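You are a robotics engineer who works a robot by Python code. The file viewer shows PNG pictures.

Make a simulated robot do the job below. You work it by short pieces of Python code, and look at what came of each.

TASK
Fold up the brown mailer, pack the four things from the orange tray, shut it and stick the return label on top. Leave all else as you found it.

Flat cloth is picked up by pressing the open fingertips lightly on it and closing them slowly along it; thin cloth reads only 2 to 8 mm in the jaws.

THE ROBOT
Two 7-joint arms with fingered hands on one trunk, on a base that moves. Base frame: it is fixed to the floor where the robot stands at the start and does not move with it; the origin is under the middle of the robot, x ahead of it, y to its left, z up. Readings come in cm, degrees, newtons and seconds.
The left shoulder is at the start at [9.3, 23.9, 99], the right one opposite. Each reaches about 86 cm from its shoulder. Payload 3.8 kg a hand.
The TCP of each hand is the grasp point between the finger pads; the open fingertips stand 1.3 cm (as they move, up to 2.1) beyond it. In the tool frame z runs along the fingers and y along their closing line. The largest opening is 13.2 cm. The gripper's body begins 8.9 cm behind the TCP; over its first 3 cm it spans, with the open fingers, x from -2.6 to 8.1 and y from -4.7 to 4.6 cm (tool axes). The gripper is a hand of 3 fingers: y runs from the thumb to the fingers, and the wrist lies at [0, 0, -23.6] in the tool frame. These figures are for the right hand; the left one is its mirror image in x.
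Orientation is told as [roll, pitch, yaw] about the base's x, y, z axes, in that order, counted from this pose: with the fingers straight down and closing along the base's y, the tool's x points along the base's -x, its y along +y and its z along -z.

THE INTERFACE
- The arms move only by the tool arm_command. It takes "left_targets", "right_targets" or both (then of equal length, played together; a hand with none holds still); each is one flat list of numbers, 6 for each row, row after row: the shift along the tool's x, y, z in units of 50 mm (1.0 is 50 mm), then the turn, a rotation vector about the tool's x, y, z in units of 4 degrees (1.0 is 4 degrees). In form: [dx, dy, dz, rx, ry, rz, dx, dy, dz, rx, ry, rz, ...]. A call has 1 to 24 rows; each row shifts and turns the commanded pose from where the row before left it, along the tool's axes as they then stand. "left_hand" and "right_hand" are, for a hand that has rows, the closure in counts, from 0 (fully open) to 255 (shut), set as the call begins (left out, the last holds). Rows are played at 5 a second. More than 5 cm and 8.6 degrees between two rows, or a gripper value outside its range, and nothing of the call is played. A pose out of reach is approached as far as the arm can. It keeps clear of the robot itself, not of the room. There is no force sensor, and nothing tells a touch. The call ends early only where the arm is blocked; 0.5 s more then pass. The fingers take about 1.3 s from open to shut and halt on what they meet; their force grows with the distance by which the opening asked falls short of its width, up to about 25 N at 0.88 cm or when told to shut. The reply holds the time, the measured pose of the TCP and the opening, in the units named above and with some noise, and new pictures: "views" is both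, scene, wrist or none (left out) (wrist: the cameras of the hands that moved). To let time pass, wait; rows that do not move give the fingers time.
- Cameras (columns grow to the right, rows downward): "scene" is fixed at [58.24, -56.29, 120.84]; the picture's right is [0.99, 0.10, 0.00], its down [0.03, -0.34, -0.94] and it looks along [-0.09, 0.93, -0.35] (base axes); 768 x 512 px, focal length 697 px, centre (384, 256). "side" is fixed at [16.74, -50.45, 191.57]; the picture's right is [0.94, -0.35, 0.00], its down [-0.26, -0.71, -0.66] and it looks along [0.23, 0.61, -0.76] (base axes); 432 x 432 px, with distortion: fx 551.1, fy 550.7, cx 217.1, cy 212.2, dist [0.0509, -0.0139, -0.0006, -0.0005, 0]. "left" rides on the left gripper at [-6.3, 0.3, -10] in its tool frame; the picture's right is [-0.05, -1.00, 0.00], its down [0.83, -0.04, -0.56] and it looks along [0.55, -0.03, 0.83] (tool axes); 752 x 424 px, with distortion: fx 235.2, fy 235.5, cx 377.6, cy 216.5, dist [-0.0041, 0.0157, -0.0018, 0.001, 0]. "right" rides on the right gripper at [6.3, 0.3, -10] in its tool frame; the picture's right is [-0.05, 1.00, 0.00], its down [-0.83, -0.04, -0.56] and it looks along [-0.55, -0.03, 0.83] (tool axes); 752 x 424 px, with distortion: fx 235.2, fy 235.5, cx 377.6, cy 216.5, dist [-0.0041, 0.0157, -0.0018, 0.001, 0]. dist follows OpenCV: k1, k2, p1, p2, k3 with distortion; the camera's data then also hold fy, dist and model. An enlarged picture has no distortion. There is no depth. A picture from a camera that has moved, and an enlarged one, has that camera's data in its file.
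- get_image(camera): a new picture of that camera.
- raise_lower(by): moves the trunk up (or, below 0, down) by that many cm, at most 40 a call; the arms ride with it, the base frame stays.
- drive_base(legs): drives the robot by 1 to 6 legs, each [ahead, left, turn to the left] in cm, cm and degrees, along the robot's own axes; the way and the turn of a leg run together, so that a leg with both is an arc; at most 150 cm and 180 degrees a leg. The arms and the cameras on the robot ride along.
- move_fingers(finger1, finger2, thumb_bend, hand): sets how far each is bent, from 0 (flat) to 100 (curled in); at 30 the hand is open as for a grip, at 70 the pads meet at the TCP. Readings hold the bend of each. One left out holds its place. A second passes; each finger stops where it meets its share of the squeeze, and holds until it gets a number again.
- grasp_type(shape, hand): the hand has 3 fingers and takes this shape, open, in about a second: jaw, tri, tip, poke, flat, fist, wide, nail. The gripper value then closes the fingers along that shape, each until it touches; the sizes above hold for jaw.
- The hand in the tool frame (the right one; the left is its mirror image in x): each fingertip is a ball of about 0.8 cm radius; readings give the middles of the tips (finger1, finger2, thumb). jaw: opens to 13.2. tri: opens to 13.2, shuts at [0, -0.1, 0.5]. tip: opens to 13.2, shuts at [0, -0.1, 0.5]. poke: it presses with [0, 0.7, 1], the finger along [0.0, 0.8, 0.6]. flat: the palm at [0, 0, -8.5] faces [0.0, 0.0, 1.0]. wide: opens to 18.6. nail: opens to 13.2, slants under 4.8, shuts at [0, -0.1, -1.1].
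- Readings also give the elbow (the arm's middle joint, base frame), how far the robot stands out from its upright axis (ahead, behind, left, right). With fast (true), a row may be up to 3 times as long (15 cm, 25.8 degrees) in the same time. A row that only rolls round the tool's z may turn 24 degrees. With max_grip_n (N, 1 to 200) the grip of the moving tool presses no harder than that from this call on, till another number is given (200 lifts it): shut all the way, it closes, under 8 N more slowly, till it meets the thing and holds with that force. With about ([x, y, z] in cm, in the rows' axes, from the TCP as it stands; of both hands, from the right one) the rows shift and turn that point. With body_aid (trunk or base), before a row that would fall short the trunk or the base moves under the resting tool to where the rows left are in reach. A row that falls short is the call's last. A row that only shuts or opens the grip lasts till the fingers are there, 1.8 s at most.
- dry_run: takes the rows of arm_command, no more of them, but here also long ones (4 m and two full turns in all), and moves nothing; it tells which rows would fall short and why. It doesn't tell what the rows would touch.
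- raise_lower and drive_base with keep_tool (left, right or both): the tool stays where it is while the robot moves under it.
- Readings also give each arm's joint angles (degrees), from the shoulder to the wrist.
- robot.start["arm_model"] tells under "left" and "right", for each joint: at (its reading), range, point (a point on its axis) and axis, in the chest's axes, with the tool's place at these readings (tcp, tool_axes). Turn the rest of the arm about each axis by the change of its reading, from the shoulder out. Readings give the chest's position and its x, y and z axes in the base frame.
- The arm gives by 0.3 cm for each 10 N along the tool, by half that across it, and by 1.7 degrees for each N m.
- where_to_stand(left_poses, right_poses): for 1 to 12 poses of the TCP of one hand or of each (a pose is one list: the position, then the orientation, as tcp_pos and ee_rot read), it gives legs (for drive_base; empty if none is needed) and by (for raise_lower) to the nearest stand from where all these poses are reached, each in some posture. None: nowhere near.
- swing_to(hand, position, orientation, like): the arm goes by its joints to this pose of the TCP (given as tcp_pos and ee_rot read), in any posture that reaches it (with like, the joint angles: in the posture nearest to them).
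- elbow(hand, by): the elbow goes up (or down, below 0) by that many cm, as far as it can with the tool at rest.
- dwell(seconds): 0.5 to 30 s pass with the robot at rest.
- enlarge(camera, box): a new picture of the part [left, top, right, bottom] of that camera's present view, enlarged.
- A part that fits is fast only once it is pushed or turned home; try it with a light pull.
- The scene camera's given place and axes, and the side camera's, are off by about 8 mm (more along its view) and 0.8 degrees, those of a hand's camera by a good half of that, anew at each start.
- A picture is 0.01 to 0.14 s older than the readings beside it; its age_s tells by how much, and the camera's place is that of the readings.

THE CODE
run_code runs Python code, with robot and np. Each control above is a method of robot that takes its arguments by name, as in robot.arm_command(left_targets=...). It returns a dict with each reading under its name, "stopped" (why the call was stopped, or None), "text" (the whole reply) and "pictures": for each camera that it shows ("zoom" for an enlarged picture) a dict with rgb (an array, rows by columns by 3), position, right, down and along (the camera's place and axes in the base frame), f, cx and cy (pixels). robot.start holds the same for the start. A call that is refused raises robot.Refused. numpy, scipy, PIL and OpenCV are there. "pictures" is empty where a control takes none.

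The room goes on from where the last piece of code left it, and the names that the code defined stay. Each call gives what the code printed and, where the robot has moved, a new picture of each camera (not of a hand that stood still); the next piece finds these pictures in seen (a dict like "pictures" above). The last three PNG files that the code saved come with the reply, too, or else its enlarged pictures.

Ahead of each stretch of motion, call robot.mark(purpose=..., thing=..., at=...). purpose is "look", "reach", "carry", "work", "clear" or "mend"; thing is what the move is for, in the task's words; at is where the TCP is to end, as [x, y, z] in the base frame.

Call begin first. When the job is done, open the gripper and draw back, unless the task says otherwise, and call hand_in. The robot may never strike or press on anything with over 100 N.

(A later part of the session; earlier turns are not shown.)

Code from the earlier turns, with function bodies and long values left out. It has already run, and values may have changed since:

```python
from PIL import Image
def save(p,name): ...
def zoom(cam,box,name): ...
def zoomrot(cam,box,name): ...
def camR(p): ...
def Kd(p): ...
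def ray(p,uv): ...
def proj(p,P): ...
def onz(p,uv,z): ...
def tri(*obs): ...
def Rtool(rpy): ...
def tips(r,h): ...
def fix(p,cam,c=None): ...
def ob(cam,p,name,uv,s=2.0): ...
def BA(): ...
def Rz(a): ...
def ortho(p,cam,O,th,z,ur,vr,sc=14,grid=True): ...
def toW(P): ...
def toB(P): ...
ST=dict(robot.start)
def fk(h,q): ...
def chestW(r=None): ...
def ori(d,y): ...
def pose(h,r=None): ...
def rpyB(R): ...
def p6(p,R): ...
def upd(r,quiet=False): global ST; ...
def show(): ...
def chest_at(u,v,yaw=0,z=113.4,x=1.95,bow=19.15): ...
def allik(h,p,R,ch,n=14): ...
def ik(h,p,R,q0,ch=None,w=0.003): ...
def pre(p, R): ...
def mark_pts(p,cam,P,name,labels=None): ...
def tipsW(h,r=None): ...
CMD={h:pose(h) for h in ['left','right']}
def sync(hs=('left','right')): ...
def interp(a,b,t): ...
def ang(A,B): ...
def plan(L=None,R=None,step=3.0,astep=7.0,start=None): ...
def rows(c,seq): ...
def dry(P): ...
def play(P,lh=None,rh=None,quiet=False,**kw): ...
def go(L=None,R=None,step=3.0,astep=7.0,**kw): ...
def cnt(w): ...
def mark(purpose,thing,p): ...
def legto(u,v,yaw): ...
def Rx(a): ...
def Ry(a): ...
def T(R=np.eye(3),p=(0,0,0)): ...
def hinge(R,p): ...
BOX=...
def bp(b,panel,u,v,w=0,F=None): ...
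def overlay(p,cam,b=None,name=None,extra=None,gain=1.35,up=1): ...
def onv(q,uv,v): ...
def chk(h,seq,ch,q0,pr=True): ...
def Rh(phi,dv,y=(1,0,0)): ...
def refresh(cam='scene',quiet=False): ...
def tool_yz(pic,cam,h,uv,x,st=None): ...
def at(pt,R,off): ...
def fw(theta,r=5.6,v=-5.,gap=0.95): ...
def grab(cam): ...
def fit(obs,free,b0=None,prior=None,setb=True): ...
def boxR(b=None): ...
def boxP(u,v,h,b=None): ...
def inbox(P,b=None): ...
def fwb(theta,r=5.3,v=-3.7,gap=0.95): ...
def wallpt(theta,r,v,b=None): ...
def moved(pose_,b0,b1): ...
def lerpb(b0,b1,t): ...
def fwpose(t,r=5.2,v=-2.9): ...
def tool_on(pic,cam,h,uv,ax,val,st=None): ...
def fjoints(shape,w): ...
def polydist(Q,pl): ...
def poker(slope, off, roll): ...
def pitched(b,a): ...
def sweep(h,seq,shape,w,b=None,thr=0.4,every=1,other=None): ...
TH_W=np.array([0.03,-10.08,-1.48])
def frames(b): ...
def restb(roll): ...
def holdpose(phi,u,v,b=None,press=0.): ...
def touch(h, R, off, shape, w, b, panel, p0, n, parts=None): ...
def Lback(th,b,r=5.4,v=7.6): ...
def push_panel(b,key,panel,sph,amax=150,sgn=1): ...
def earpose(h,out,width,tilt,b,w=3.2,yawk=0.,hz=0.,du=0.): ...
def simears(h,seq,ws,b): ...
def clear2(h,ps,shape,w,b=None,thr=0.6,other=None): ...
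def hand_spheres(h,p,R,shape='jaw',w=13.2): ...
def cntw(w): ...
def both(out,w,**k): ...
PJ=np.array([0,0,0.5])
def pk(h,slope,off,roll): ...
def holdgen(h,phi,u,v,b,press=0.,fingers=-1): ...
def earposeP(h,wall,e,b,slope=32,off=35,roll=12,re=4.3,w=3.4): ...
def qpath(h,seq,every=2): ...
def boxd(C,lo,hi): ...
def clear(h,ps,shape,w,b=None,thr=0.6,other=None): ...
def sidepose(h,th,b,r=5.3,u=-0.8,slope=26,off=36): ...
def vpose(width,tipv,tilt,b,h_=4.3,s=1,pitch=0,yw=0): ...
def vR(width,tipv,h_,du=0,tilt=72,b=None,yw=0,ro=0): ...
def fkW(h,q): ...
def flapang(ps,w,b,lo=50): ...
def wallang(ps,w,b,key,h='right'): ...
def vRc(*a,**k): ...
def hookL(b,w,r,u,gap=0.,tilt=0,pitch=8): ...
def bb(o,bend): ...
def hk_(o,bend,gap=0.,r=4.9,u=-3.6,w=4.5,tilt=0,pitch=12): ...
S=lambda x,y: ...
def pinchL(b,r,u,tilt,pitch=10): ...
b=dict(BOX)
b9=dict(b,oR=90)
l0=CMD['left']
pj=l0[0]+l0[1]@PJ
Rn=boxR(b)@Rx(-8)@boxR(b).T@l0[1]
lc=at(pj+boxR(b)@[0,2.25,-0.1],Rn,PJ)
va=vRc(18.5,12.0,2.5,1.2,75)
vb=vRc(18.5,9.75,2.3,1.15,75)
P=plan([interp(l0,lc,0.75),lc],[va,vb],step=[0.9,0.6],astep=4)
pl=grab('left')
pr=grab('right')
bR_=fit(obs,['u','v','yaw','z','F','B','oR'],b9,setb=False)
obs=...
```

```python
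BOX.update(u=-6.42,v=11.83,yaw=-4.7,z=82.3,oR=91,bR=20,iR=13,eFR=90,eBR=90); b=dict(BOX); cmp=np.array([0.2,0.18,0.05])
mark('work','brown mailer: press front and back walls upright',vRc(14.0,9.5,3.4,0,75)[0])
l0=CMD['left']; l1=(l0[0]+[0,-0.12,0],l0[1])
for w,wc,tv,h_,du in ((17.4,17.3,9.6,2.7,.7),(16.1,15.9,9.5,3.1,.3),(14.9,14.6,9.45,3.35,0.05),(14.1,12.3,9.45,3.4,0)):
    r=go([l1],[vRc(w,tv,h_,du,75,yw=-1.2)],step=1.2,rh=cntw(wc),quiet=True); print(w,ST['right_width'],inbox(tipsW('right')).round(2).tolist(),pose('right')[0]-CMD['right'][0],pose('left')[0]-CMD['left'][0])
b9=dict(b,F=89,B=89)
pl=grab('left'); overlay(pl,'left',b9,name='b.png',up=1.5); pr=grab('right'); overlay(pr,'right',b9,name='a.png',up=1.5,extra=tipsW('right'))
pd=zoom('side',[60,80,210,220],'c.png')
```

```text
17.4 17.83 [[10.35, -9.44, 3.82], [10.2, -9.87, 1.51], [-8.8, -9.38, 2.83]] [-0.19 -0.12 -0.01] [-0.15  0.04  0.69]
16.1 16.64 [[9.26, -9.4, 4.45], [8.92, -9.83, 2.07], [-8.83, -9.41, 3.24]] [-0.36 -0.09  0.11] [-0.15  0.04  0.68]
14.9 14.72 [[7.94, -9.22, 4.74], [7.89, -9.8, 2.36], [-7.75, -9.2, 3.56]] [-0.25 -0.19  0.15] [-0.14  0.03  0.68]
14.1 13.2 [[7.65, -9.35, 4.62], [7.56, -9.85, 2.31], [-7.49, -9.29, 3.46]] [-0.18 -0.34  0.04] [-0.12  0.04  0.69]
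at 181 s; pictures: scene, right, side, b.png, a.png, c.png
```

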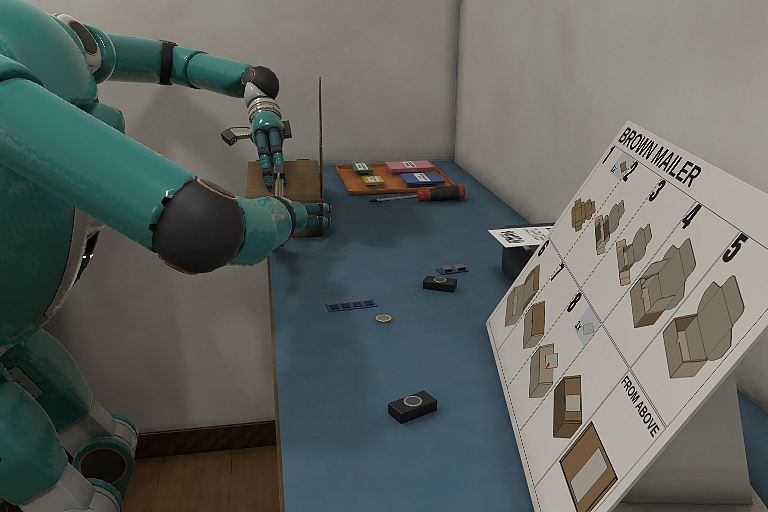

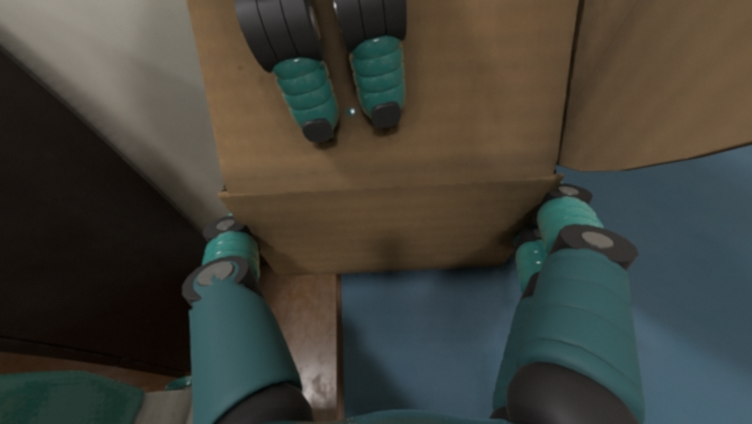

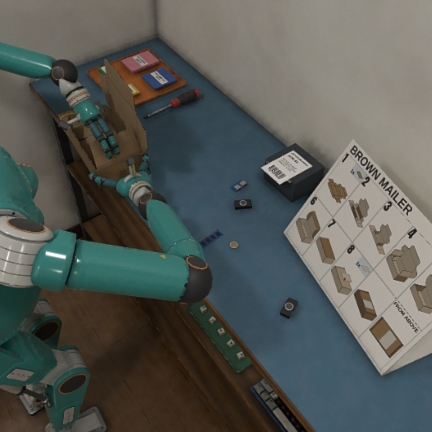

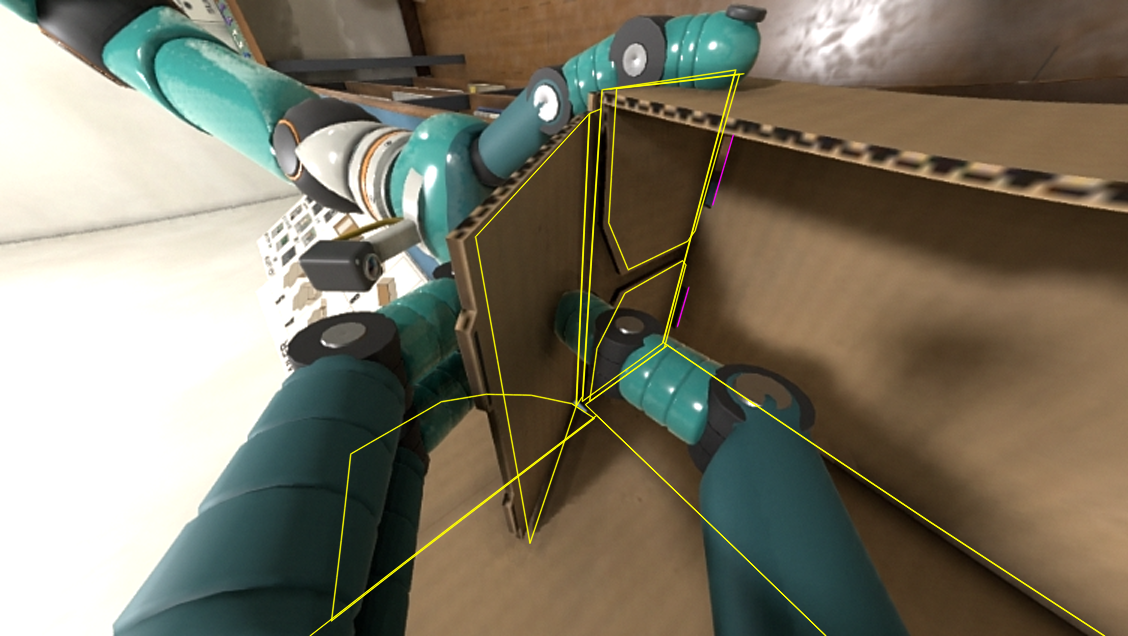

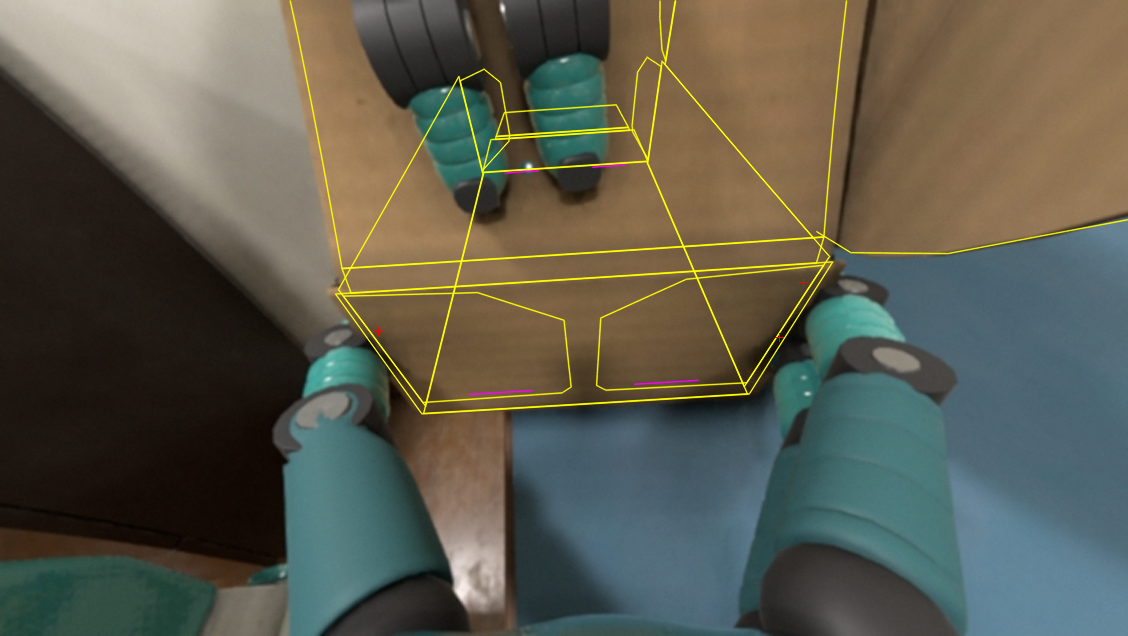

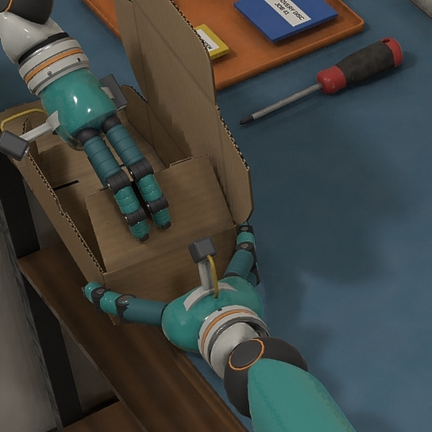

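```python
BOX.update(F=89.5,B=89.5,lid=0,oR=90,bR=16,iR=14,v=11.75); b=dict(BOX)
def rollL(psi,r,gap=0.,w=15.5,tilt=0,u=-0.5,pitch=10,dz=-0.2):
    p,R=hookL(dict(b,bR=psi/2,iR=psi/2),w,r,u,gap,tilt,pitch); return p+[0.1,0,dz],R
# release: fingertips slide up the outer face while the hand opens and rights itself
rel=[rollL(28,2.3,0.25,2.2,48,-1.2),rollL(26,2.9,0.5,5,45,-1.1),rollL(24,3.5,0.7,7.8,41,-1.0),rollL(24,4.1,0.8,10.6,36,-0.9),rollL(24,4.6,0.8,13.2,31,-0.8),rollL(26,4.9,0.7,15.5,26,-0.7)]
ws=[2.2,5,7.8,10.6,13.2,15.5]; oth=('right',*pose('right'),'wide',13.5)
sweep('left',rel,'wide',ws,dict(b,bR=10,iR=10),0.5,other=oth)
psis=[34,44,54,64,74,84,94,104,114,124,134,144,154,162,170]
rl=[rollL(p_,np.interp(p_,[30,90,170],[4.9,4.7,4.4]),0,15.5,np.interp(p_,[26,100],[24,0])) for p_ in psis]
sweep('left',rl,'wide',15.5,[dict(b,bR=p_/2,iR=p_/2) for p_ in psis],0.4,other=oth)
seq=rel+rl; prev=CMD['left']
for s in seq: print(round(np.linalg.norm(s[0]-prev[0]),1),round(ang(s[1],prev[1]),1),end=' | '); prev=s
qpath('left',seq); r=dry({'left':seq})
```

```text
left 0 {'iR': ('f1_tip', -0.28)}
   left 1 {'iR': ('f1_m', -0.48)}
   left 2 {'iR': ('f1_m', -0.4)}
   left 3 {'iR': ('f1_m', -0.72)}
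   left 4 {'iR': ('f1_d', -0.79)}
   left 5 {'iR': ('f1_d', -1.1)}
   left 0 {'iR': ('f1_d', -0.71)}
   left 1 {'iR': ('f1_d', -0.3)}
   left 2 {'iR': ('f1_tip', -0.34)}
   left 3 {'iR': ('f1_tip', -0.37)}
   left 4 {'iR': ('f1_tip', -0.39)}
   left 5 {'iR': ('f1_tip', -0.41)}
   left 6 {'iR': ('f1_tip', -0.41)}
   left 7 {'iR': ('f1_tip', -0.39)}
   left 8 {'iR': ('f1_tip', -0.37)}
   left 9 {'iR': ('f1_tip', -0.33)}
   left 10 {'iR': ('f1_tip', -0.29)}
   left 11 {'iR': ('f1_tip', -0.23)}
   left 12 {'iR': ('f1_tip', -0.17)}
   left 13 {'iR': ('f1_tip', -0.12)}
   left 14 {'iR': ('f1_tip', -0.06)}
0.4 5.7 | 1.0 3.0 | 1.1 4.0 | 1.5 5.0 | 1.6 5.0 | 1.4 5.0 | 1.6 4.6 | 1.0 3.2 | 0.9 3.2 | 0.8 3.2 | 0.6 3.2 | 0.5 3.2 | 0.5 3.2 | 0.6 1.9 | 0.9 0.0 | 0.9 0.0 | 0.8 0.0 | 0.8 0.0 | 0.8 0.0 | 0.6 0.0 | 0.6 0.0 | left q min [ 53.  73. -56. 122.  71. -84. -59.] max [ 72.  85. -40. 129. 112. -48. -23.] err 0.0 elbow z min 109.0 v ext 43.0
every row is in reach
left fingertips at the last pose, as now bent (base frame): [[27.3, 69.2, 84.1], [29.6, 69.7, 84.5], [28.1, 70.8, 84.6]]
at 181 s; pictures: scene, side
```

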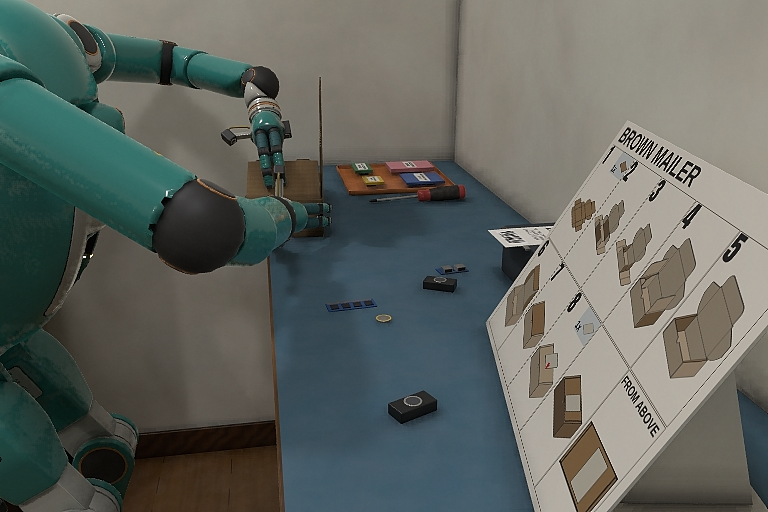

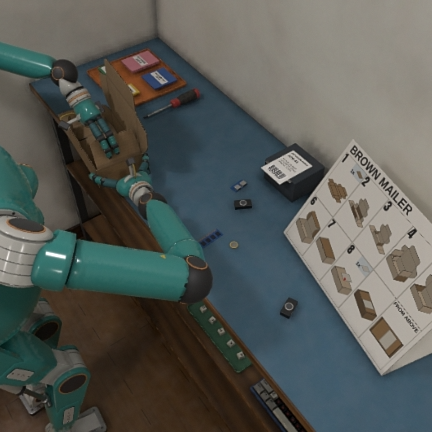

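```python
mark('work','brown mailer: roll the right inner wall over the ears',rl[-1][0])
play({'left':rel+rl[:9]},lh=cntw(15.5))
bq=dict(b,bR=57,iR=57)
pl=grab('left'); overlay(pl,'left',bq,name='b.png',up=1.5); pr=grab('right'); overlay(pr,'right',bq,name='a.png',up=1.5)
pd=zoom('side',[60,80,210,220],'c.png'); print(ST['right_width'],ST['left_fingertips'],inbox(tipsW('left')).round(2))
```

```text
left p [-6.56 14.53 88.37] z [ 0.17 -0.01 -0.98] y [-0.08 -1.    0.  ] w 15.09 q [ 73.  80. -54. 129.  78. -83. -28.] elb [-25.  41. 112.]
right p [-7.29  2.23 85.81] z [ 0.1   0.96 -0.26] y [ 0.99 -0.11  0.  ] w 12.99 q [ 73.  45. -79. 107. 129.  -3.  22.] elb [-16. -48. 100.]
 err left [-0.03 -0.13  0.47] 0.1
12.99 [[-1.19, 8.35, 0.01], [1.11, 8.44, -0.1], [-0.02, -8.73, -0.27]] [[-1.56 -5.59  5.85]
 [ 0.69 -5.68  6.36]
 [-0.42 11.49  6.33]]
at 185 s; pictures: scene, left, side, b.png, a.png, c.png
```

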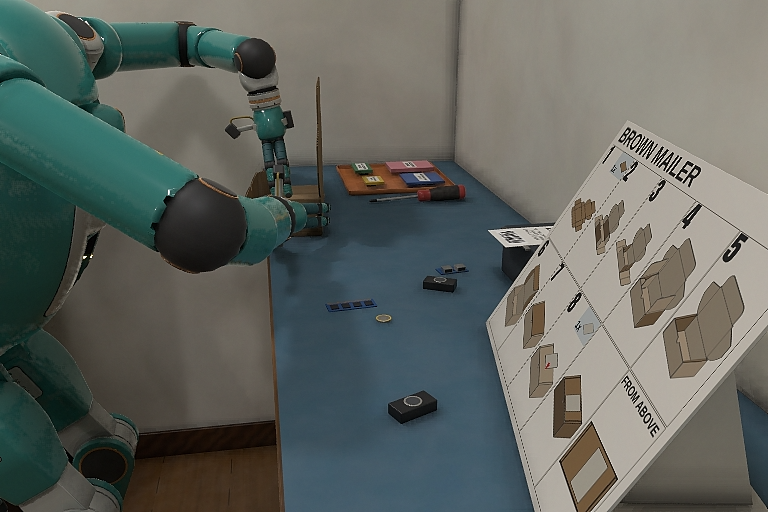

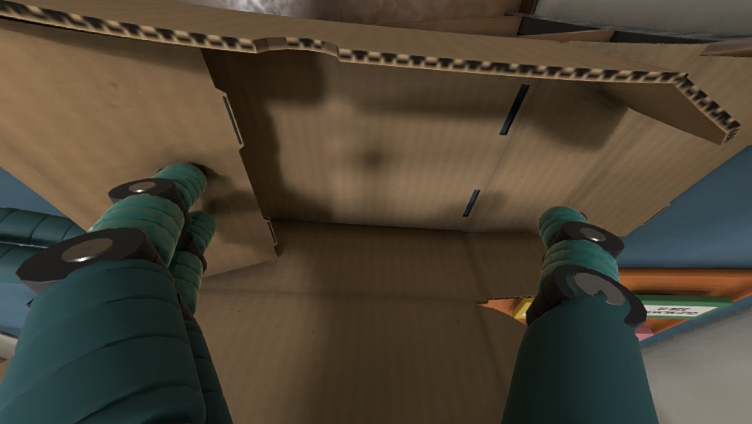

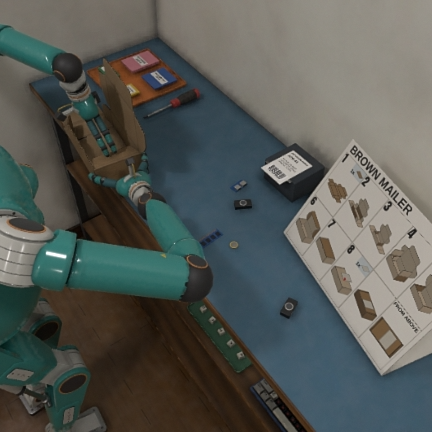

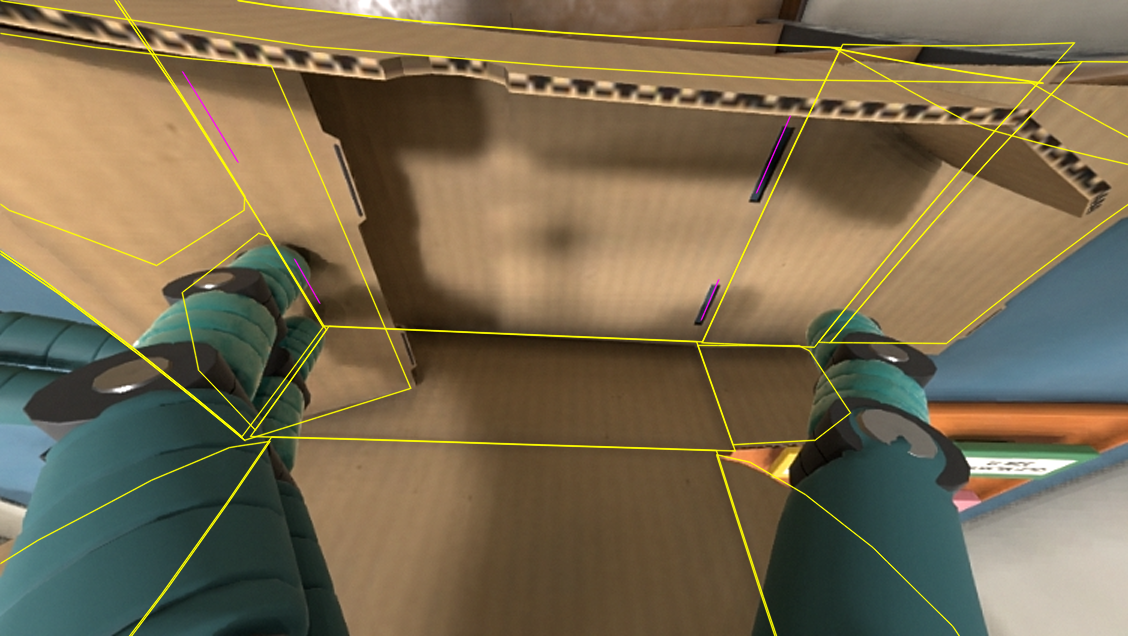

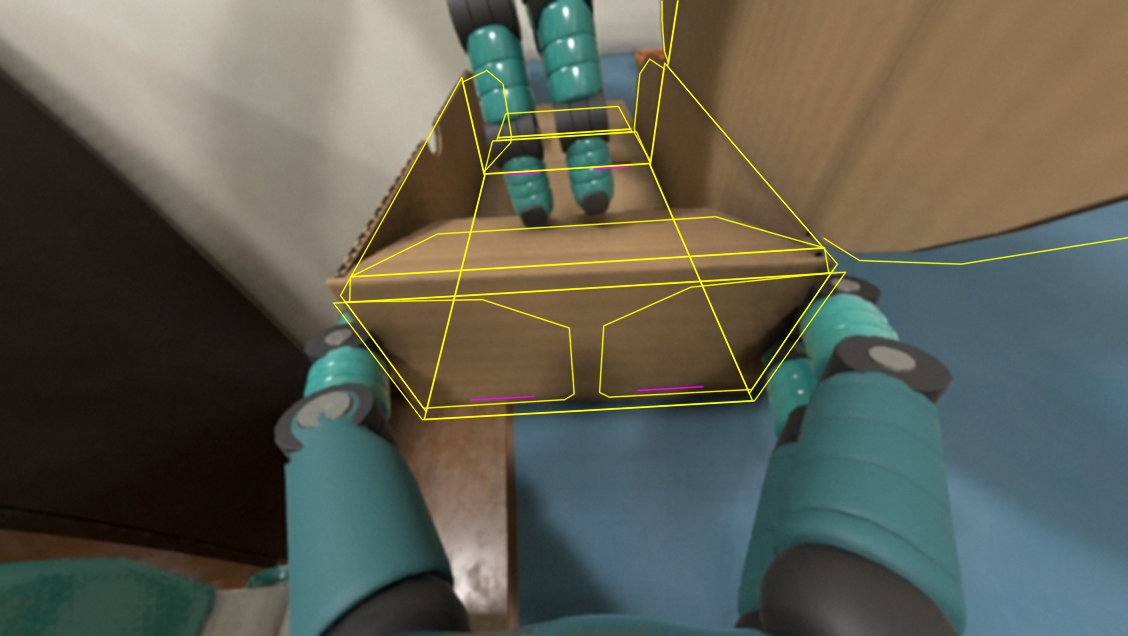

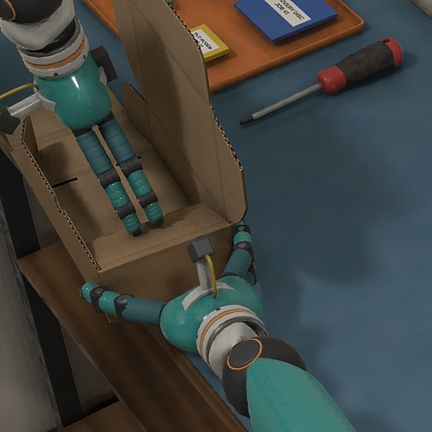

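```python
def play2(P,lh=None,rh=None,**kw):
    r=play(P,lh=lh,rh=rh,**kw); t=r['text']; known=('t:','left_','right_','left joints','right joints','trunk','robot x','stands out','chest')
    ex=[l for l in t.split('\n') if l.strip() and not l.startswith(known)]
    if ex: print('EXTRA',ex)
    return r
seq=[rollL(p_,r_,g_) for p_,r_,g_ in ((124,4.55,-.1),(133,4.5,-.15),(142,4.45,-.2),(151,4.4,-.3),(159,4.35,-.4),(166,4.3,-.5),(173,4.25,-.65),(180,4.25,-.8),(180,4.45,-1.15),(180,4.85,-1.2))]
print([inbox(s[0]+s[1]@[0,8.55,-.27]).round(1).tolist() for s in seq])
mark('work','brown mailer: press the right tabs into their slots',seq[-1][0])
r=play2({'left':seq})
bq=dict(b,bR=90,iR=90)
pl=grab('left'); overlay(pl,'left',bq,name='b.png',up=1.5); pr=grab('right'); overlay(pr,'right',bq,name='a.png',up=1.5)
z1=zoom('left',[0,0,330,260],'c.png'); print(ST['right_width'],ST['left_fingertips'],inbox(tipsW('left')).round(2),pose('right')[0]-CMD['right'][0])
```

```text
[[-0.4, -6.0, 5.0], [-0.4, -6.4, 4.3], [-0.4, -6.9, 3.7], [-0.4, -7.5, 3.1], [-0.4, -8.1, 2.8], [-0.4, -8.7, 2.5], [-0.4, -9.3, 2.4], [-0.4, -10.0, 2.3], [-0.4, -10.4, 2.1], [-0.4, -10.4, 1.7]]
left p [-6.68 10.86 84.73] z [ 0.18 -0.04 -0.98] y [-0.08 -1.    0.03] w 13.88 q [ 71.  72. -56. 128.  72. -83. -23.] elb [-23.  39. 109.]
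right p [-7.32  1.59 85.78] z [ 0.1   0.96 -0.26] y [ 0.99 -0.1   0.  ] w 12.91 q [ 72.  46. -77. 107. 129.  -5.  21.] elb [-17. -49. 100.]
 err left [0.24 0.93 1.04] 1.7
12.91 [[-1.23, 7.69, 0.21], [1.2, 7.86, 0.13], [-0.05, -8.69, -0.12]] [[-1.36 -8.61  2.23]
 [ 1.01 -8.76  2.75]
 [-0.26  7.78  2.29]] [-0.3  -0.81 -0.02]
at 187 s; pictures: scene, right, left, side, b.png, a.png, c.png
```

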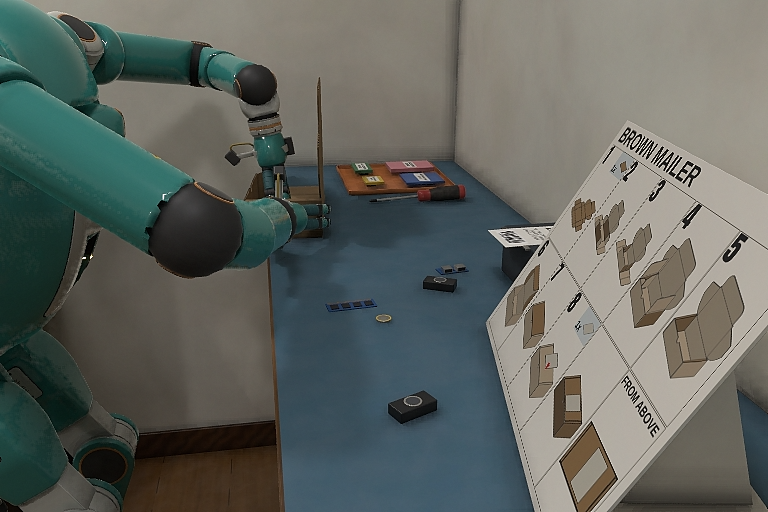

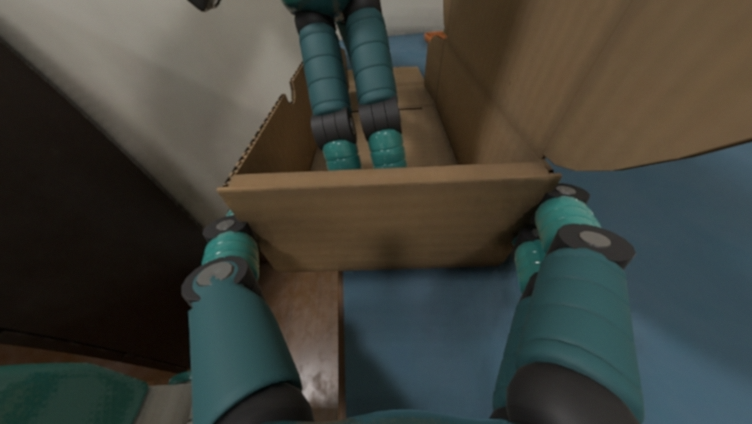

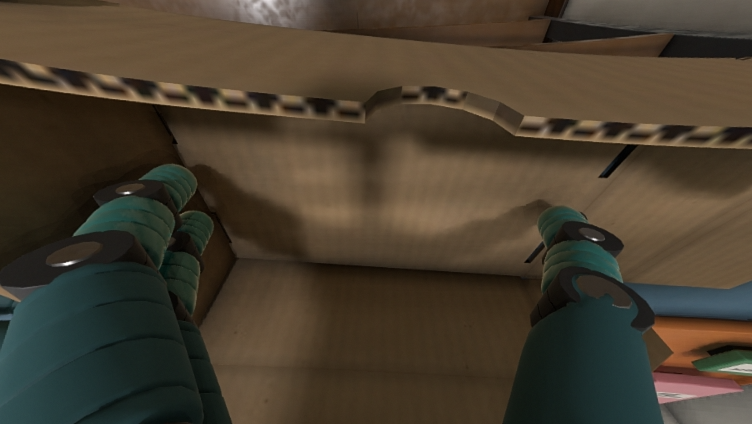

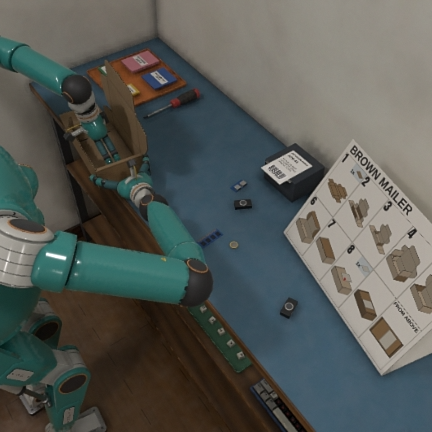

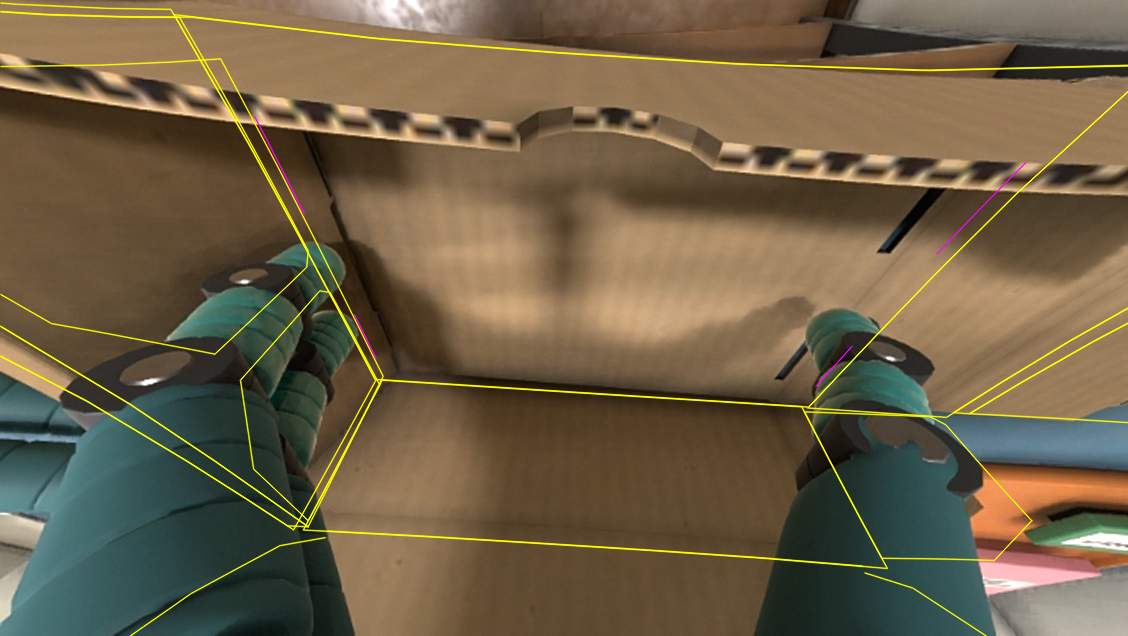

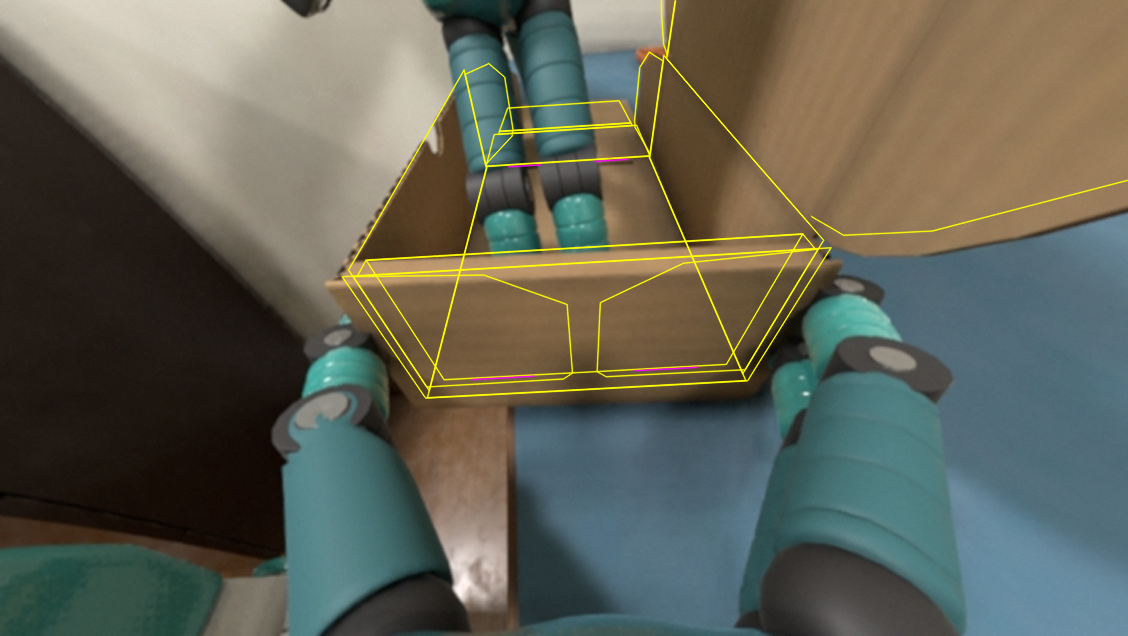

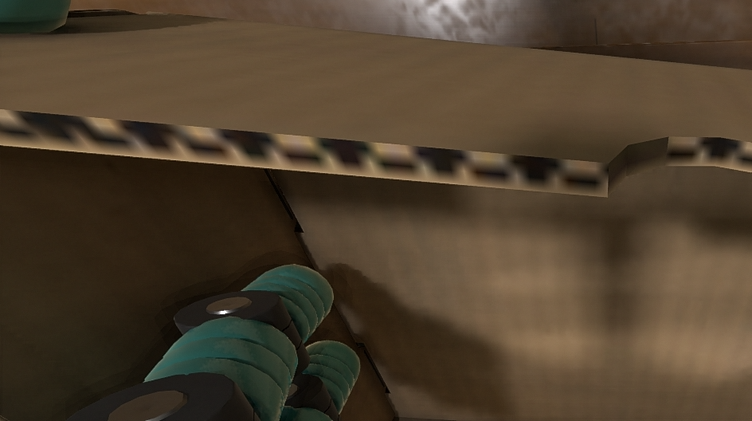

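```python
l0=CMD['left']; Rb=boxR(b)
seq=[(l0[0]+Rb@np.array(d),l0[1]) for d in ([0,0.1,0.6],[0,0.05,1.15],[0,-0.15,1.45],[0,-0.4,1.5],[0,-0.55,1.45])]
r=play2({'left':seq})
pl=grab('left'); pr=grab('right'); 
z1=zoom('left',[60,60,330,290],'c.png'); z2=zoom('side',[85,130,185,200],'a.png'); print(ST['right_width'],ST['left_fingertips'],inbox(tipsW('left')).round(2),pose('right')[0]-CMD['right'][0])
```

```text
left p [-6.89 10.3  85.15] z [ 0.17  0.02 -0.98] y [-0.08 -1.   -0.04] w 15.25 q [ 74.  69. -58. 128.  70. -88. -19.] elb [-22.  38. 109.]
right p [-7.13  1.56 86.06] z [ 0.1   0.96 -0.26] y [ 0.99 -0.1   0.  ] w 12.92 q [ 73.  46. -78. 108. 129.  -5.  22.] elb [-17. -49. 100.]
 err left [0.08 0.92 0.01] 2.2
12.92 [[-1.2, 8.29, -0.04], [1.22, 8.31, -0.11], [-0.02, -8.75, -0.28]] [[-1.5  -9.76  2.37]
 [ 0.87 -9.79  2.85]
 [-0.46  7.25  3.45]] [-0.11 -0.84  0.26]
at 189 s; pictures: scene, left, side, c.png, a.png
```

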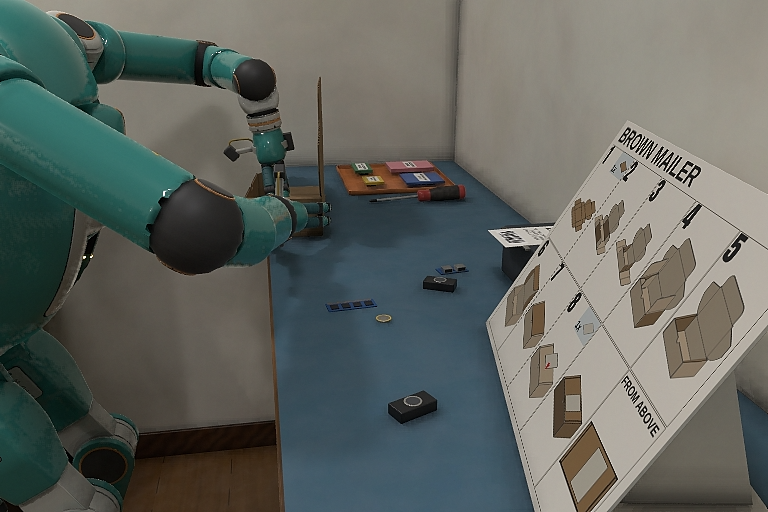

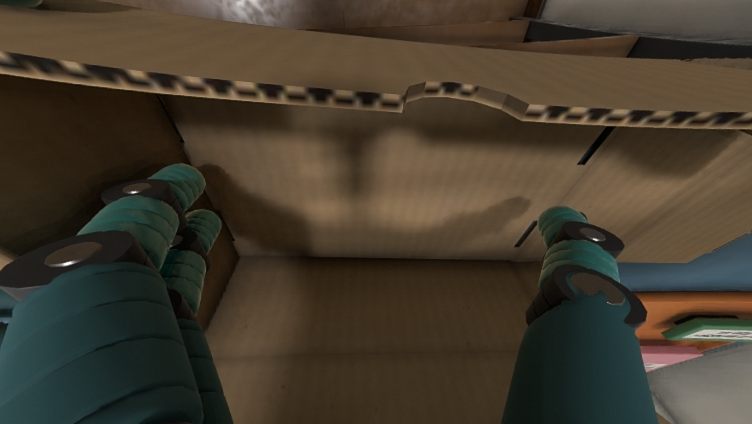

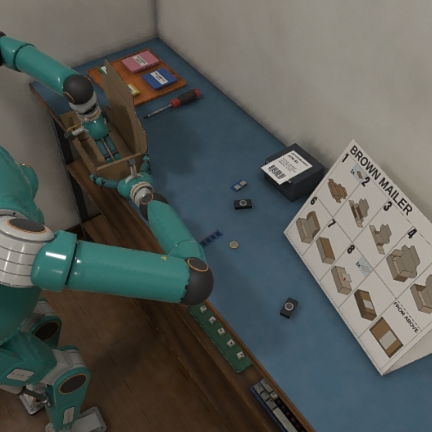

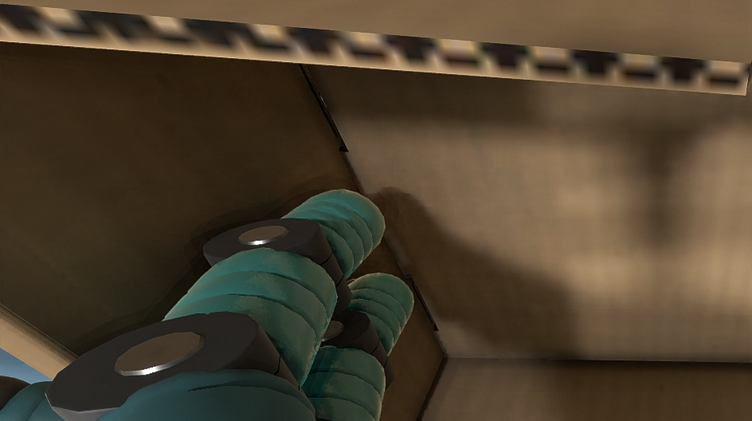

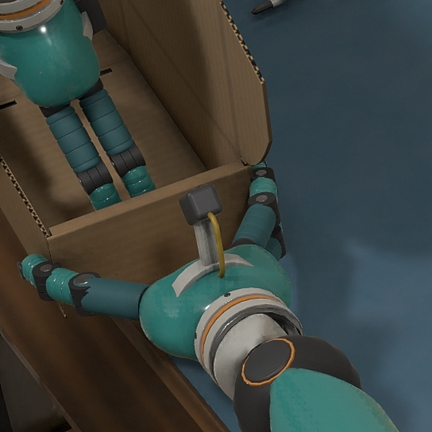

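```python
obs=[(pl,'left','base',(-2.15,10.15),(581,164)),(pl,'left','base',(2.15,10.15),(535,222)),(pl,'left','base',(4.87,10.15),(516,247)),(pl,'left','B',(6.7,10.5),(514,262))]
bq=fit(obs,['u','v'],dict(b,bR=90,iR=90),setb=False)
q=fix(pl,'left')
for uv in ((184,142),(221,217),(234,241),(240,256),(160,97)): print(inbox(toW(onz(q,uv,bq['z']+0.14)),bq).round(2))
z1=zoom('left',[140,80,270,270],'c.png'); im=np.clip(np.asarray(z1['rgb'])*2.2,0,255).astype(np.uint8); Image.fromarray(im).save('c.png')
z2=zoom('right',[200,130,420,290],'a.png'); Image.fromarray(np.clip(np.asarray(z2['rgb'])*1.8,0,255).astype(np.uint8)).save('a.png'); print(r['text'])
```

```text
{'u': np.float64(-5.57), 'v': np.float64(11.05)} res cm [0.21 0.15 0.17 0.33]
[ -2.65 -10.57   0.14]
[  2.4  -10.78   0.14]
[  4.73 -10.8    0.14]
[  6.47 -10.96   0.14]
[ -4.65 -10.52   0.14]
t: 188.8
left_tcp_pos: [28.51, 68.83, 85.15]
left_ee_rot: [-2.2, 9.8, -169.9]
left_width: 15.25
left_shape: wide
left_bend: [22.0, 22.0, 16.0]
left_fingertips: [[-1.2, 8.29, -0.04], [1.22, 8.31, -0.11], [-0.02, -8.75, -0.28]]
left_joint angles: [74.4, 69.0, -58.1, 128.5, 70.5, -88.5, -19.2]
left_elbow: [7.23, 91.95, 109.04]
right_tcp_pos: [30.53, 60.32, 86.06]
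right_ee_rot: [0.6, 75.1, -80.3]
right_width: 12.92
right_shape: wide
right_bend: [29.0, 31.0, 31.0]
right_fingertips: [[1.21, 7.52, 0.35], [-1.18, 7.26, 0.54], [-0.03, -7.73, 0.26]]
right_joint angles: [72.6, 46.0, -78.1, 107.5, 128.8, -4.6, 21.5]
right_elbow: [33.62, 8.99, 100.25]
left joints allow a turn about the tool's z of: [150.0, -200.0]
trunk travel left (down, up): [-43.0, 5.1]
robot x, y, heading: [-6.83, 38.24, 14.8]
stands out: [50.3, 28.0, 54.3, 45.1]
chest position: [-4.97, 38.78, 113.39]
chest axes: [[0.913, 0.2431, -0.3276], [-0.2573, 0.9663, 0.0], [0.3166, 0.0843, 0.9448]]
at 189 s; pictures: c.png, a.png
```

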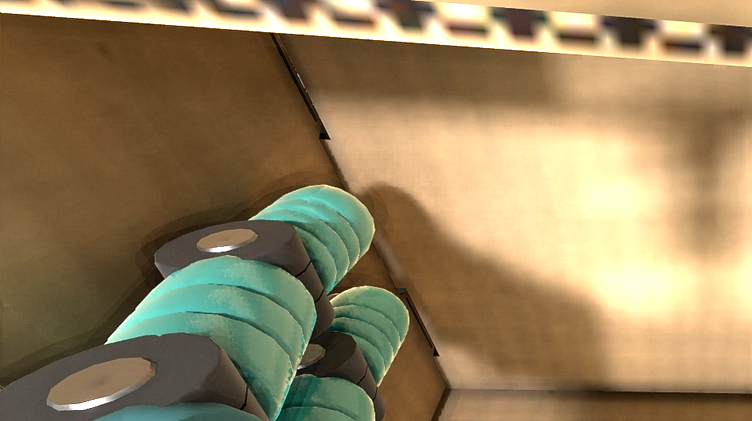

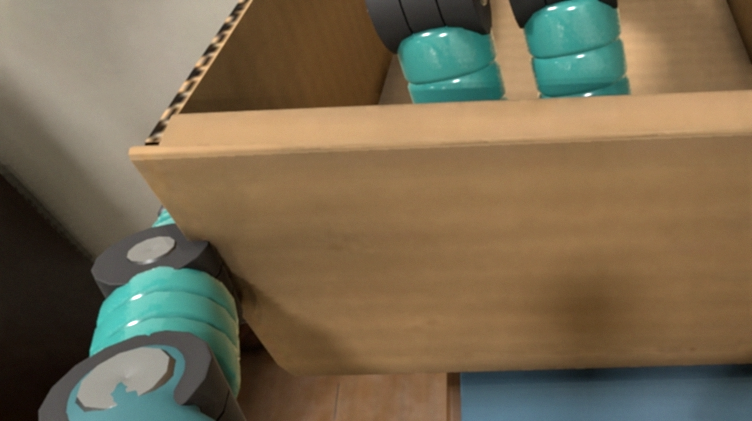

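```python
l0=CMD['left']
seq=[(l0[0]+Rb@np.array(d),l0[1]) for d in ([0,0.1,-0.55],[0,0.25,-1.1],[0,0.3,-1.3],[0,1.2,-0.9],[0,2.1,-0.4],[0,3.0,0.2])]
r=play2({'left':seq})
pl=grab('left'); pr=grab('right'); 
z1=zoom('left',[80,60,290,290],'c.png'); Image.fromarray(np.clip(np.asarray(z1['rgb'])*2.0,0,255).astype(np.uint8)).save('c.png'); z2=zoom('side',[85,130,185,200],'a.png'); print(ST['right_width'],ST['left_fingertips'],inbox(tipsW('left')).round(2),pose('right')[0]-CMD['right'][0])
```

```text
left p [-6.86 12.44 85.47] z [ 0.17 -0.   -0.98] y [-0.09 -1.   -0.01] w 16.29 q [ 72.  74. -56. 129.  73. -84. -24.] elb [-24.  40. 110.]
right p [-7.29  2.14 85.75] z [ 0.1   0.96 -0.25] y [ 0.99 -0.1  -0.  ] w 12.93 q [ 73.  45. -79. 107. 129.  -4.  22.] elb [-17. -48. 100.]
 err left [-0.14  0.06  0.13] 0.6
12.93 [[-1.22, 9.69, -0.95], [1.19, 9.26, -0.55], [-0.02, -8.75, -0.28]] [[-1.9  -9.04  3.79]
 [ 0.55 -8.62  3.82]
 [-0.53  9.4   3.53]] [-0.28 -0.26 -0.05]
at 191 s; pictures: scene, right, left, side, c.png, a.png
```

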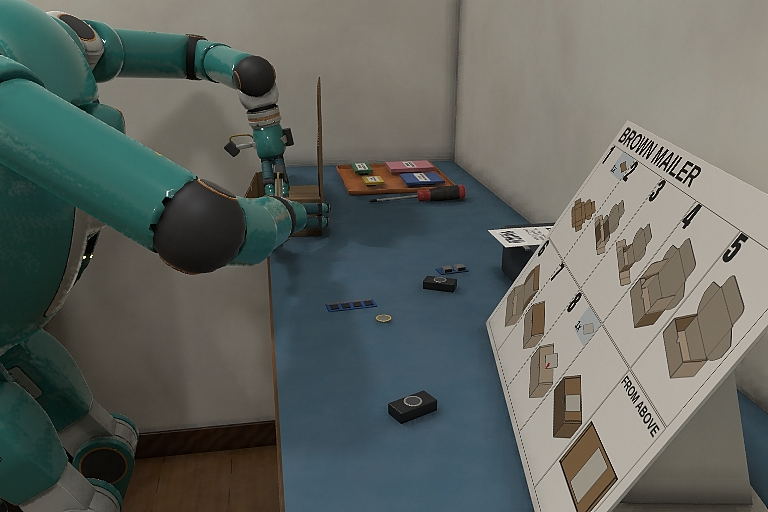

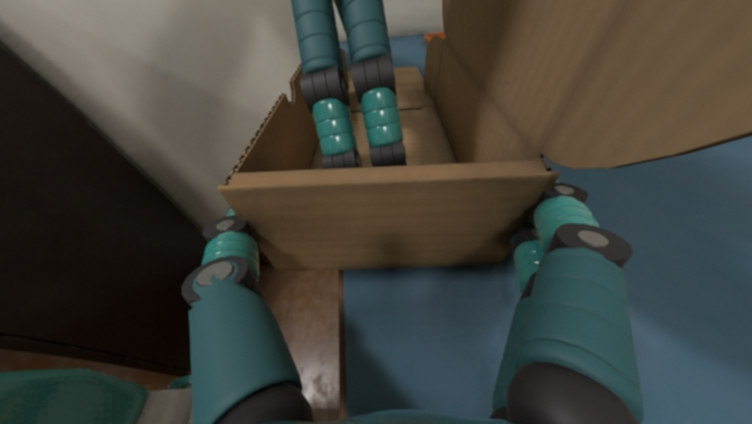

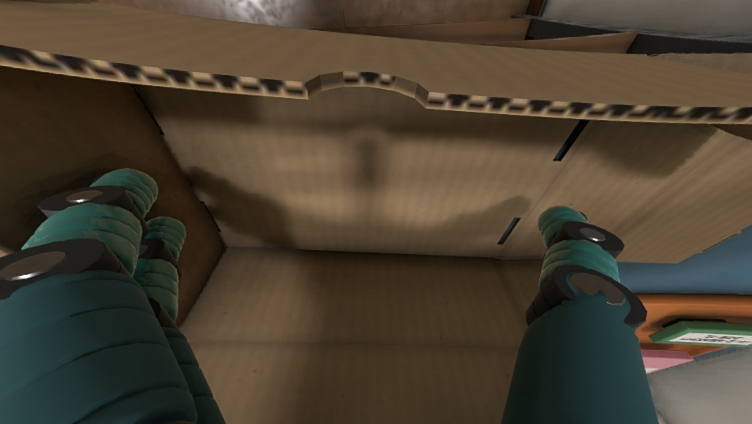

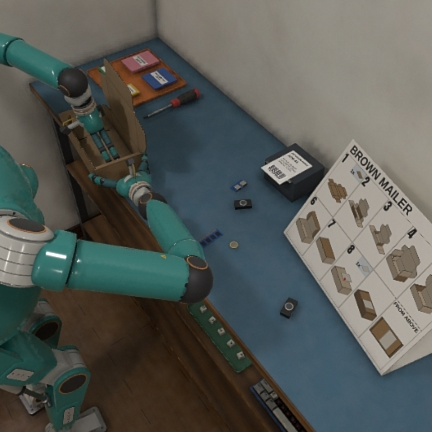

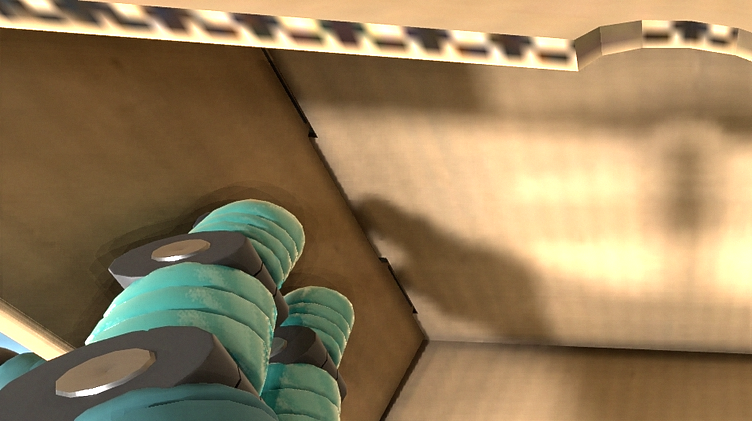

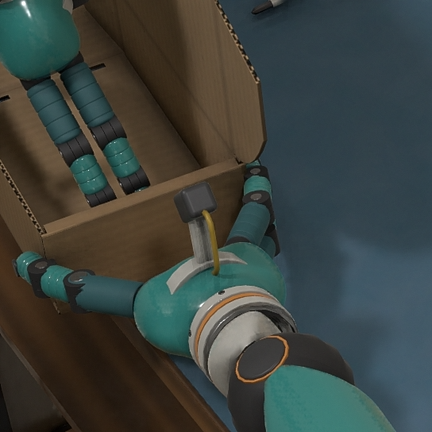

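```python
obs=[(pl,'left','base',(-2.15,10.15),(557,160)),(pl,'left','base',(2.15,10.15),(518,218)),(pl,'left','base',(4.87,10.15),(500,244)),(pl,'left','B',(6.7,10.5),(498,259)),
(pr,'right','oR',(-6.78,-10.85,-.14),(272,269)),(pr,'right','oR',(6.78,-10.85,-.14),(503,263)),(pr,'right','oR',(-6.78,-17.55,-.14),(218,186)),(pr,'right','oR',(6.78,-17.55,-.14),(559,175)),(pr,'right','base',(4.87,10.15),(422,108))]
b=fit(obs,['u','v','yaw'],dict(BOX,bR=90,iR=90,F=91,B=91,z=82.25)); 
rel=lambda ps,b0,b1:(boxP(*inbox(ps[0],b0),b1),boxR(b1)@boxR(b0).T@ps[1])
def vL(width,tipv,h_,du=0,tilt=70,b=None):
    b=b or BOX; p,R=vpose(width,tipv,tilt,b,h_,s=1); return p+boxR(b)@[du,0,0],R
def hookflap(b,z): 
    return at(boxP(-4.9,23.3,z,b),boxR(b)@pk('left',24,42,12),TH_W)
qL=ST['left_joint angles']; qR=ST['right_joint angles']
for (u,v,yw) in ((-4.8,1,10),(-4.5,4,12),(-4.8,-2,10),(-4,2,16)):
    b1=dict(b,u=u,v=v,yaw=yw); print((u,v,yw),'corner',boxP(-6.05,24.7,0,b1).round(1),boxP(-6.7,10.85,0,b1).round(1))
    for nm,h,ps,q in (('Rv','right',rel(CMD['right'],b,b1),qR),('Lv0','left',vL(15.5,19,4.5,b=b1),[50,60,-40,100,100,-80,20]),('Lv1','left',vL(3.6,7.7,3.3,b=b1),[50,60,-40,100,100,-80,20]),('Lhook','left',hookflap(b1,-1.8),[40,50,-40,110,90,-50,0]),('Rhold','right',holdgen('right',10,0,5,b1,fingers=1),[75,35,-50,105,65,-95,-10])):
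        q1,e,el=ik(h,*ps,q); print('  ',nm,q1.round(0),round(e,2),el.round(0))
```

```text
{'u': np.float64(-6.26), 'v': np.float64(12.0), 'yaw': np.float64(-7.35)} res cm [0.21 0.15 0.14 0.4  0.5  0.38 0.29 0.29 0.35]
(-4.8, 1, 10) corner [-15.   24.3  82.2] [-13.3  10.5  82.2]
   Rv [ 67.  48. -62.  85. 147. -51.  -4.] 0.0 [-19. -51.  99.]
   Lv0 [ 13.  58.   7.  95. 126. -77.   7.] 0.0 [-42.  41.  95.]
   Lv1 [ 20.  56.  -7. 105. 119. -62.  16.] 0.0 [-39.  40.  94.]
   Lhook [ -5.  38.  26. 103. 118. -52. -13.] 0.0 [-53.  35.  89.]
   Rhold [ 91.   6. -62.  81.  57. -96. -13.] 0.0 [-13. -25. 103.]
(-4.5, 4, 12) corner [-15.6  26.9  82.2] [-13.3  13.2  82.2]
   Rv [ 70.  43. -63.  80. 146. -52.  -3.] 0.0 [-17. -48.  99.]
   Lv0 [ 11.  58.  11.  93. 127. -80.   6.] 0.0 [-43.  41.  95.]
   Lv1 [ 17.  56.  -2. 103. 121. -64.  14.] 0.0 [-40.  40.  94.]
   Lhook [ -5.  37.  29. 100. 120. -55. -14.] 0.0 [-54.  35.  89.]
   Rhold [ 94.   1. -63.  73.  57. -94. -17.] 0.0 [-14. -22. 104.]
(-4.8, -2, 10) corner [-15.   21.3  82.2] [-13.3   7.5  82.2]
   Rv [ 65.  52. -61.  85. 148. -54.  -6.] 0.0 [-20. -53. 100.]
   Lv0 [ 14.  57.   5. 100. 124. -73.  10.] 0.0 [-42.  41.  95.]
   Lv1 [ 22.  55. -10. 108. 116. -58.  19.] 0.0 [-38.  39.  93.]
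   Lhook [ -6.  37.  22. 108. 115. -48. -11.] 0.0 [-54.  34.  89.]
   Rhold [ 89.  11. -62.  87.  57. -98. -13.] 0.0 [-13. -28. 102.]
(-4, 2, 16) corner [-16.6  24.1  82.2] [-13.4  10.6  82.2]
   Rv [ 72.  42. -63.  73. 148. -61.  -7.] 0.0 [-17. -47. 100.]
   Lv0 [  7.  54.  14. 101. 123. -74.  11.] 0.0 [-45.  41.  94.]
   Lv1 [ 15.  55.  -3. 109. 116. -57.  19.] 0.0 [-41.  40.  93.]
   Lhook [-10.  33.  28. 109. 115. -48. -11.] 0.0 [-57.  33.  89.]
   Rhold [ 92.   5. -63.  79.  58. -95. -20.] 0.0 [-13. -24. 103.]
at 191 s; pictures: none, as the robot has not moved
```

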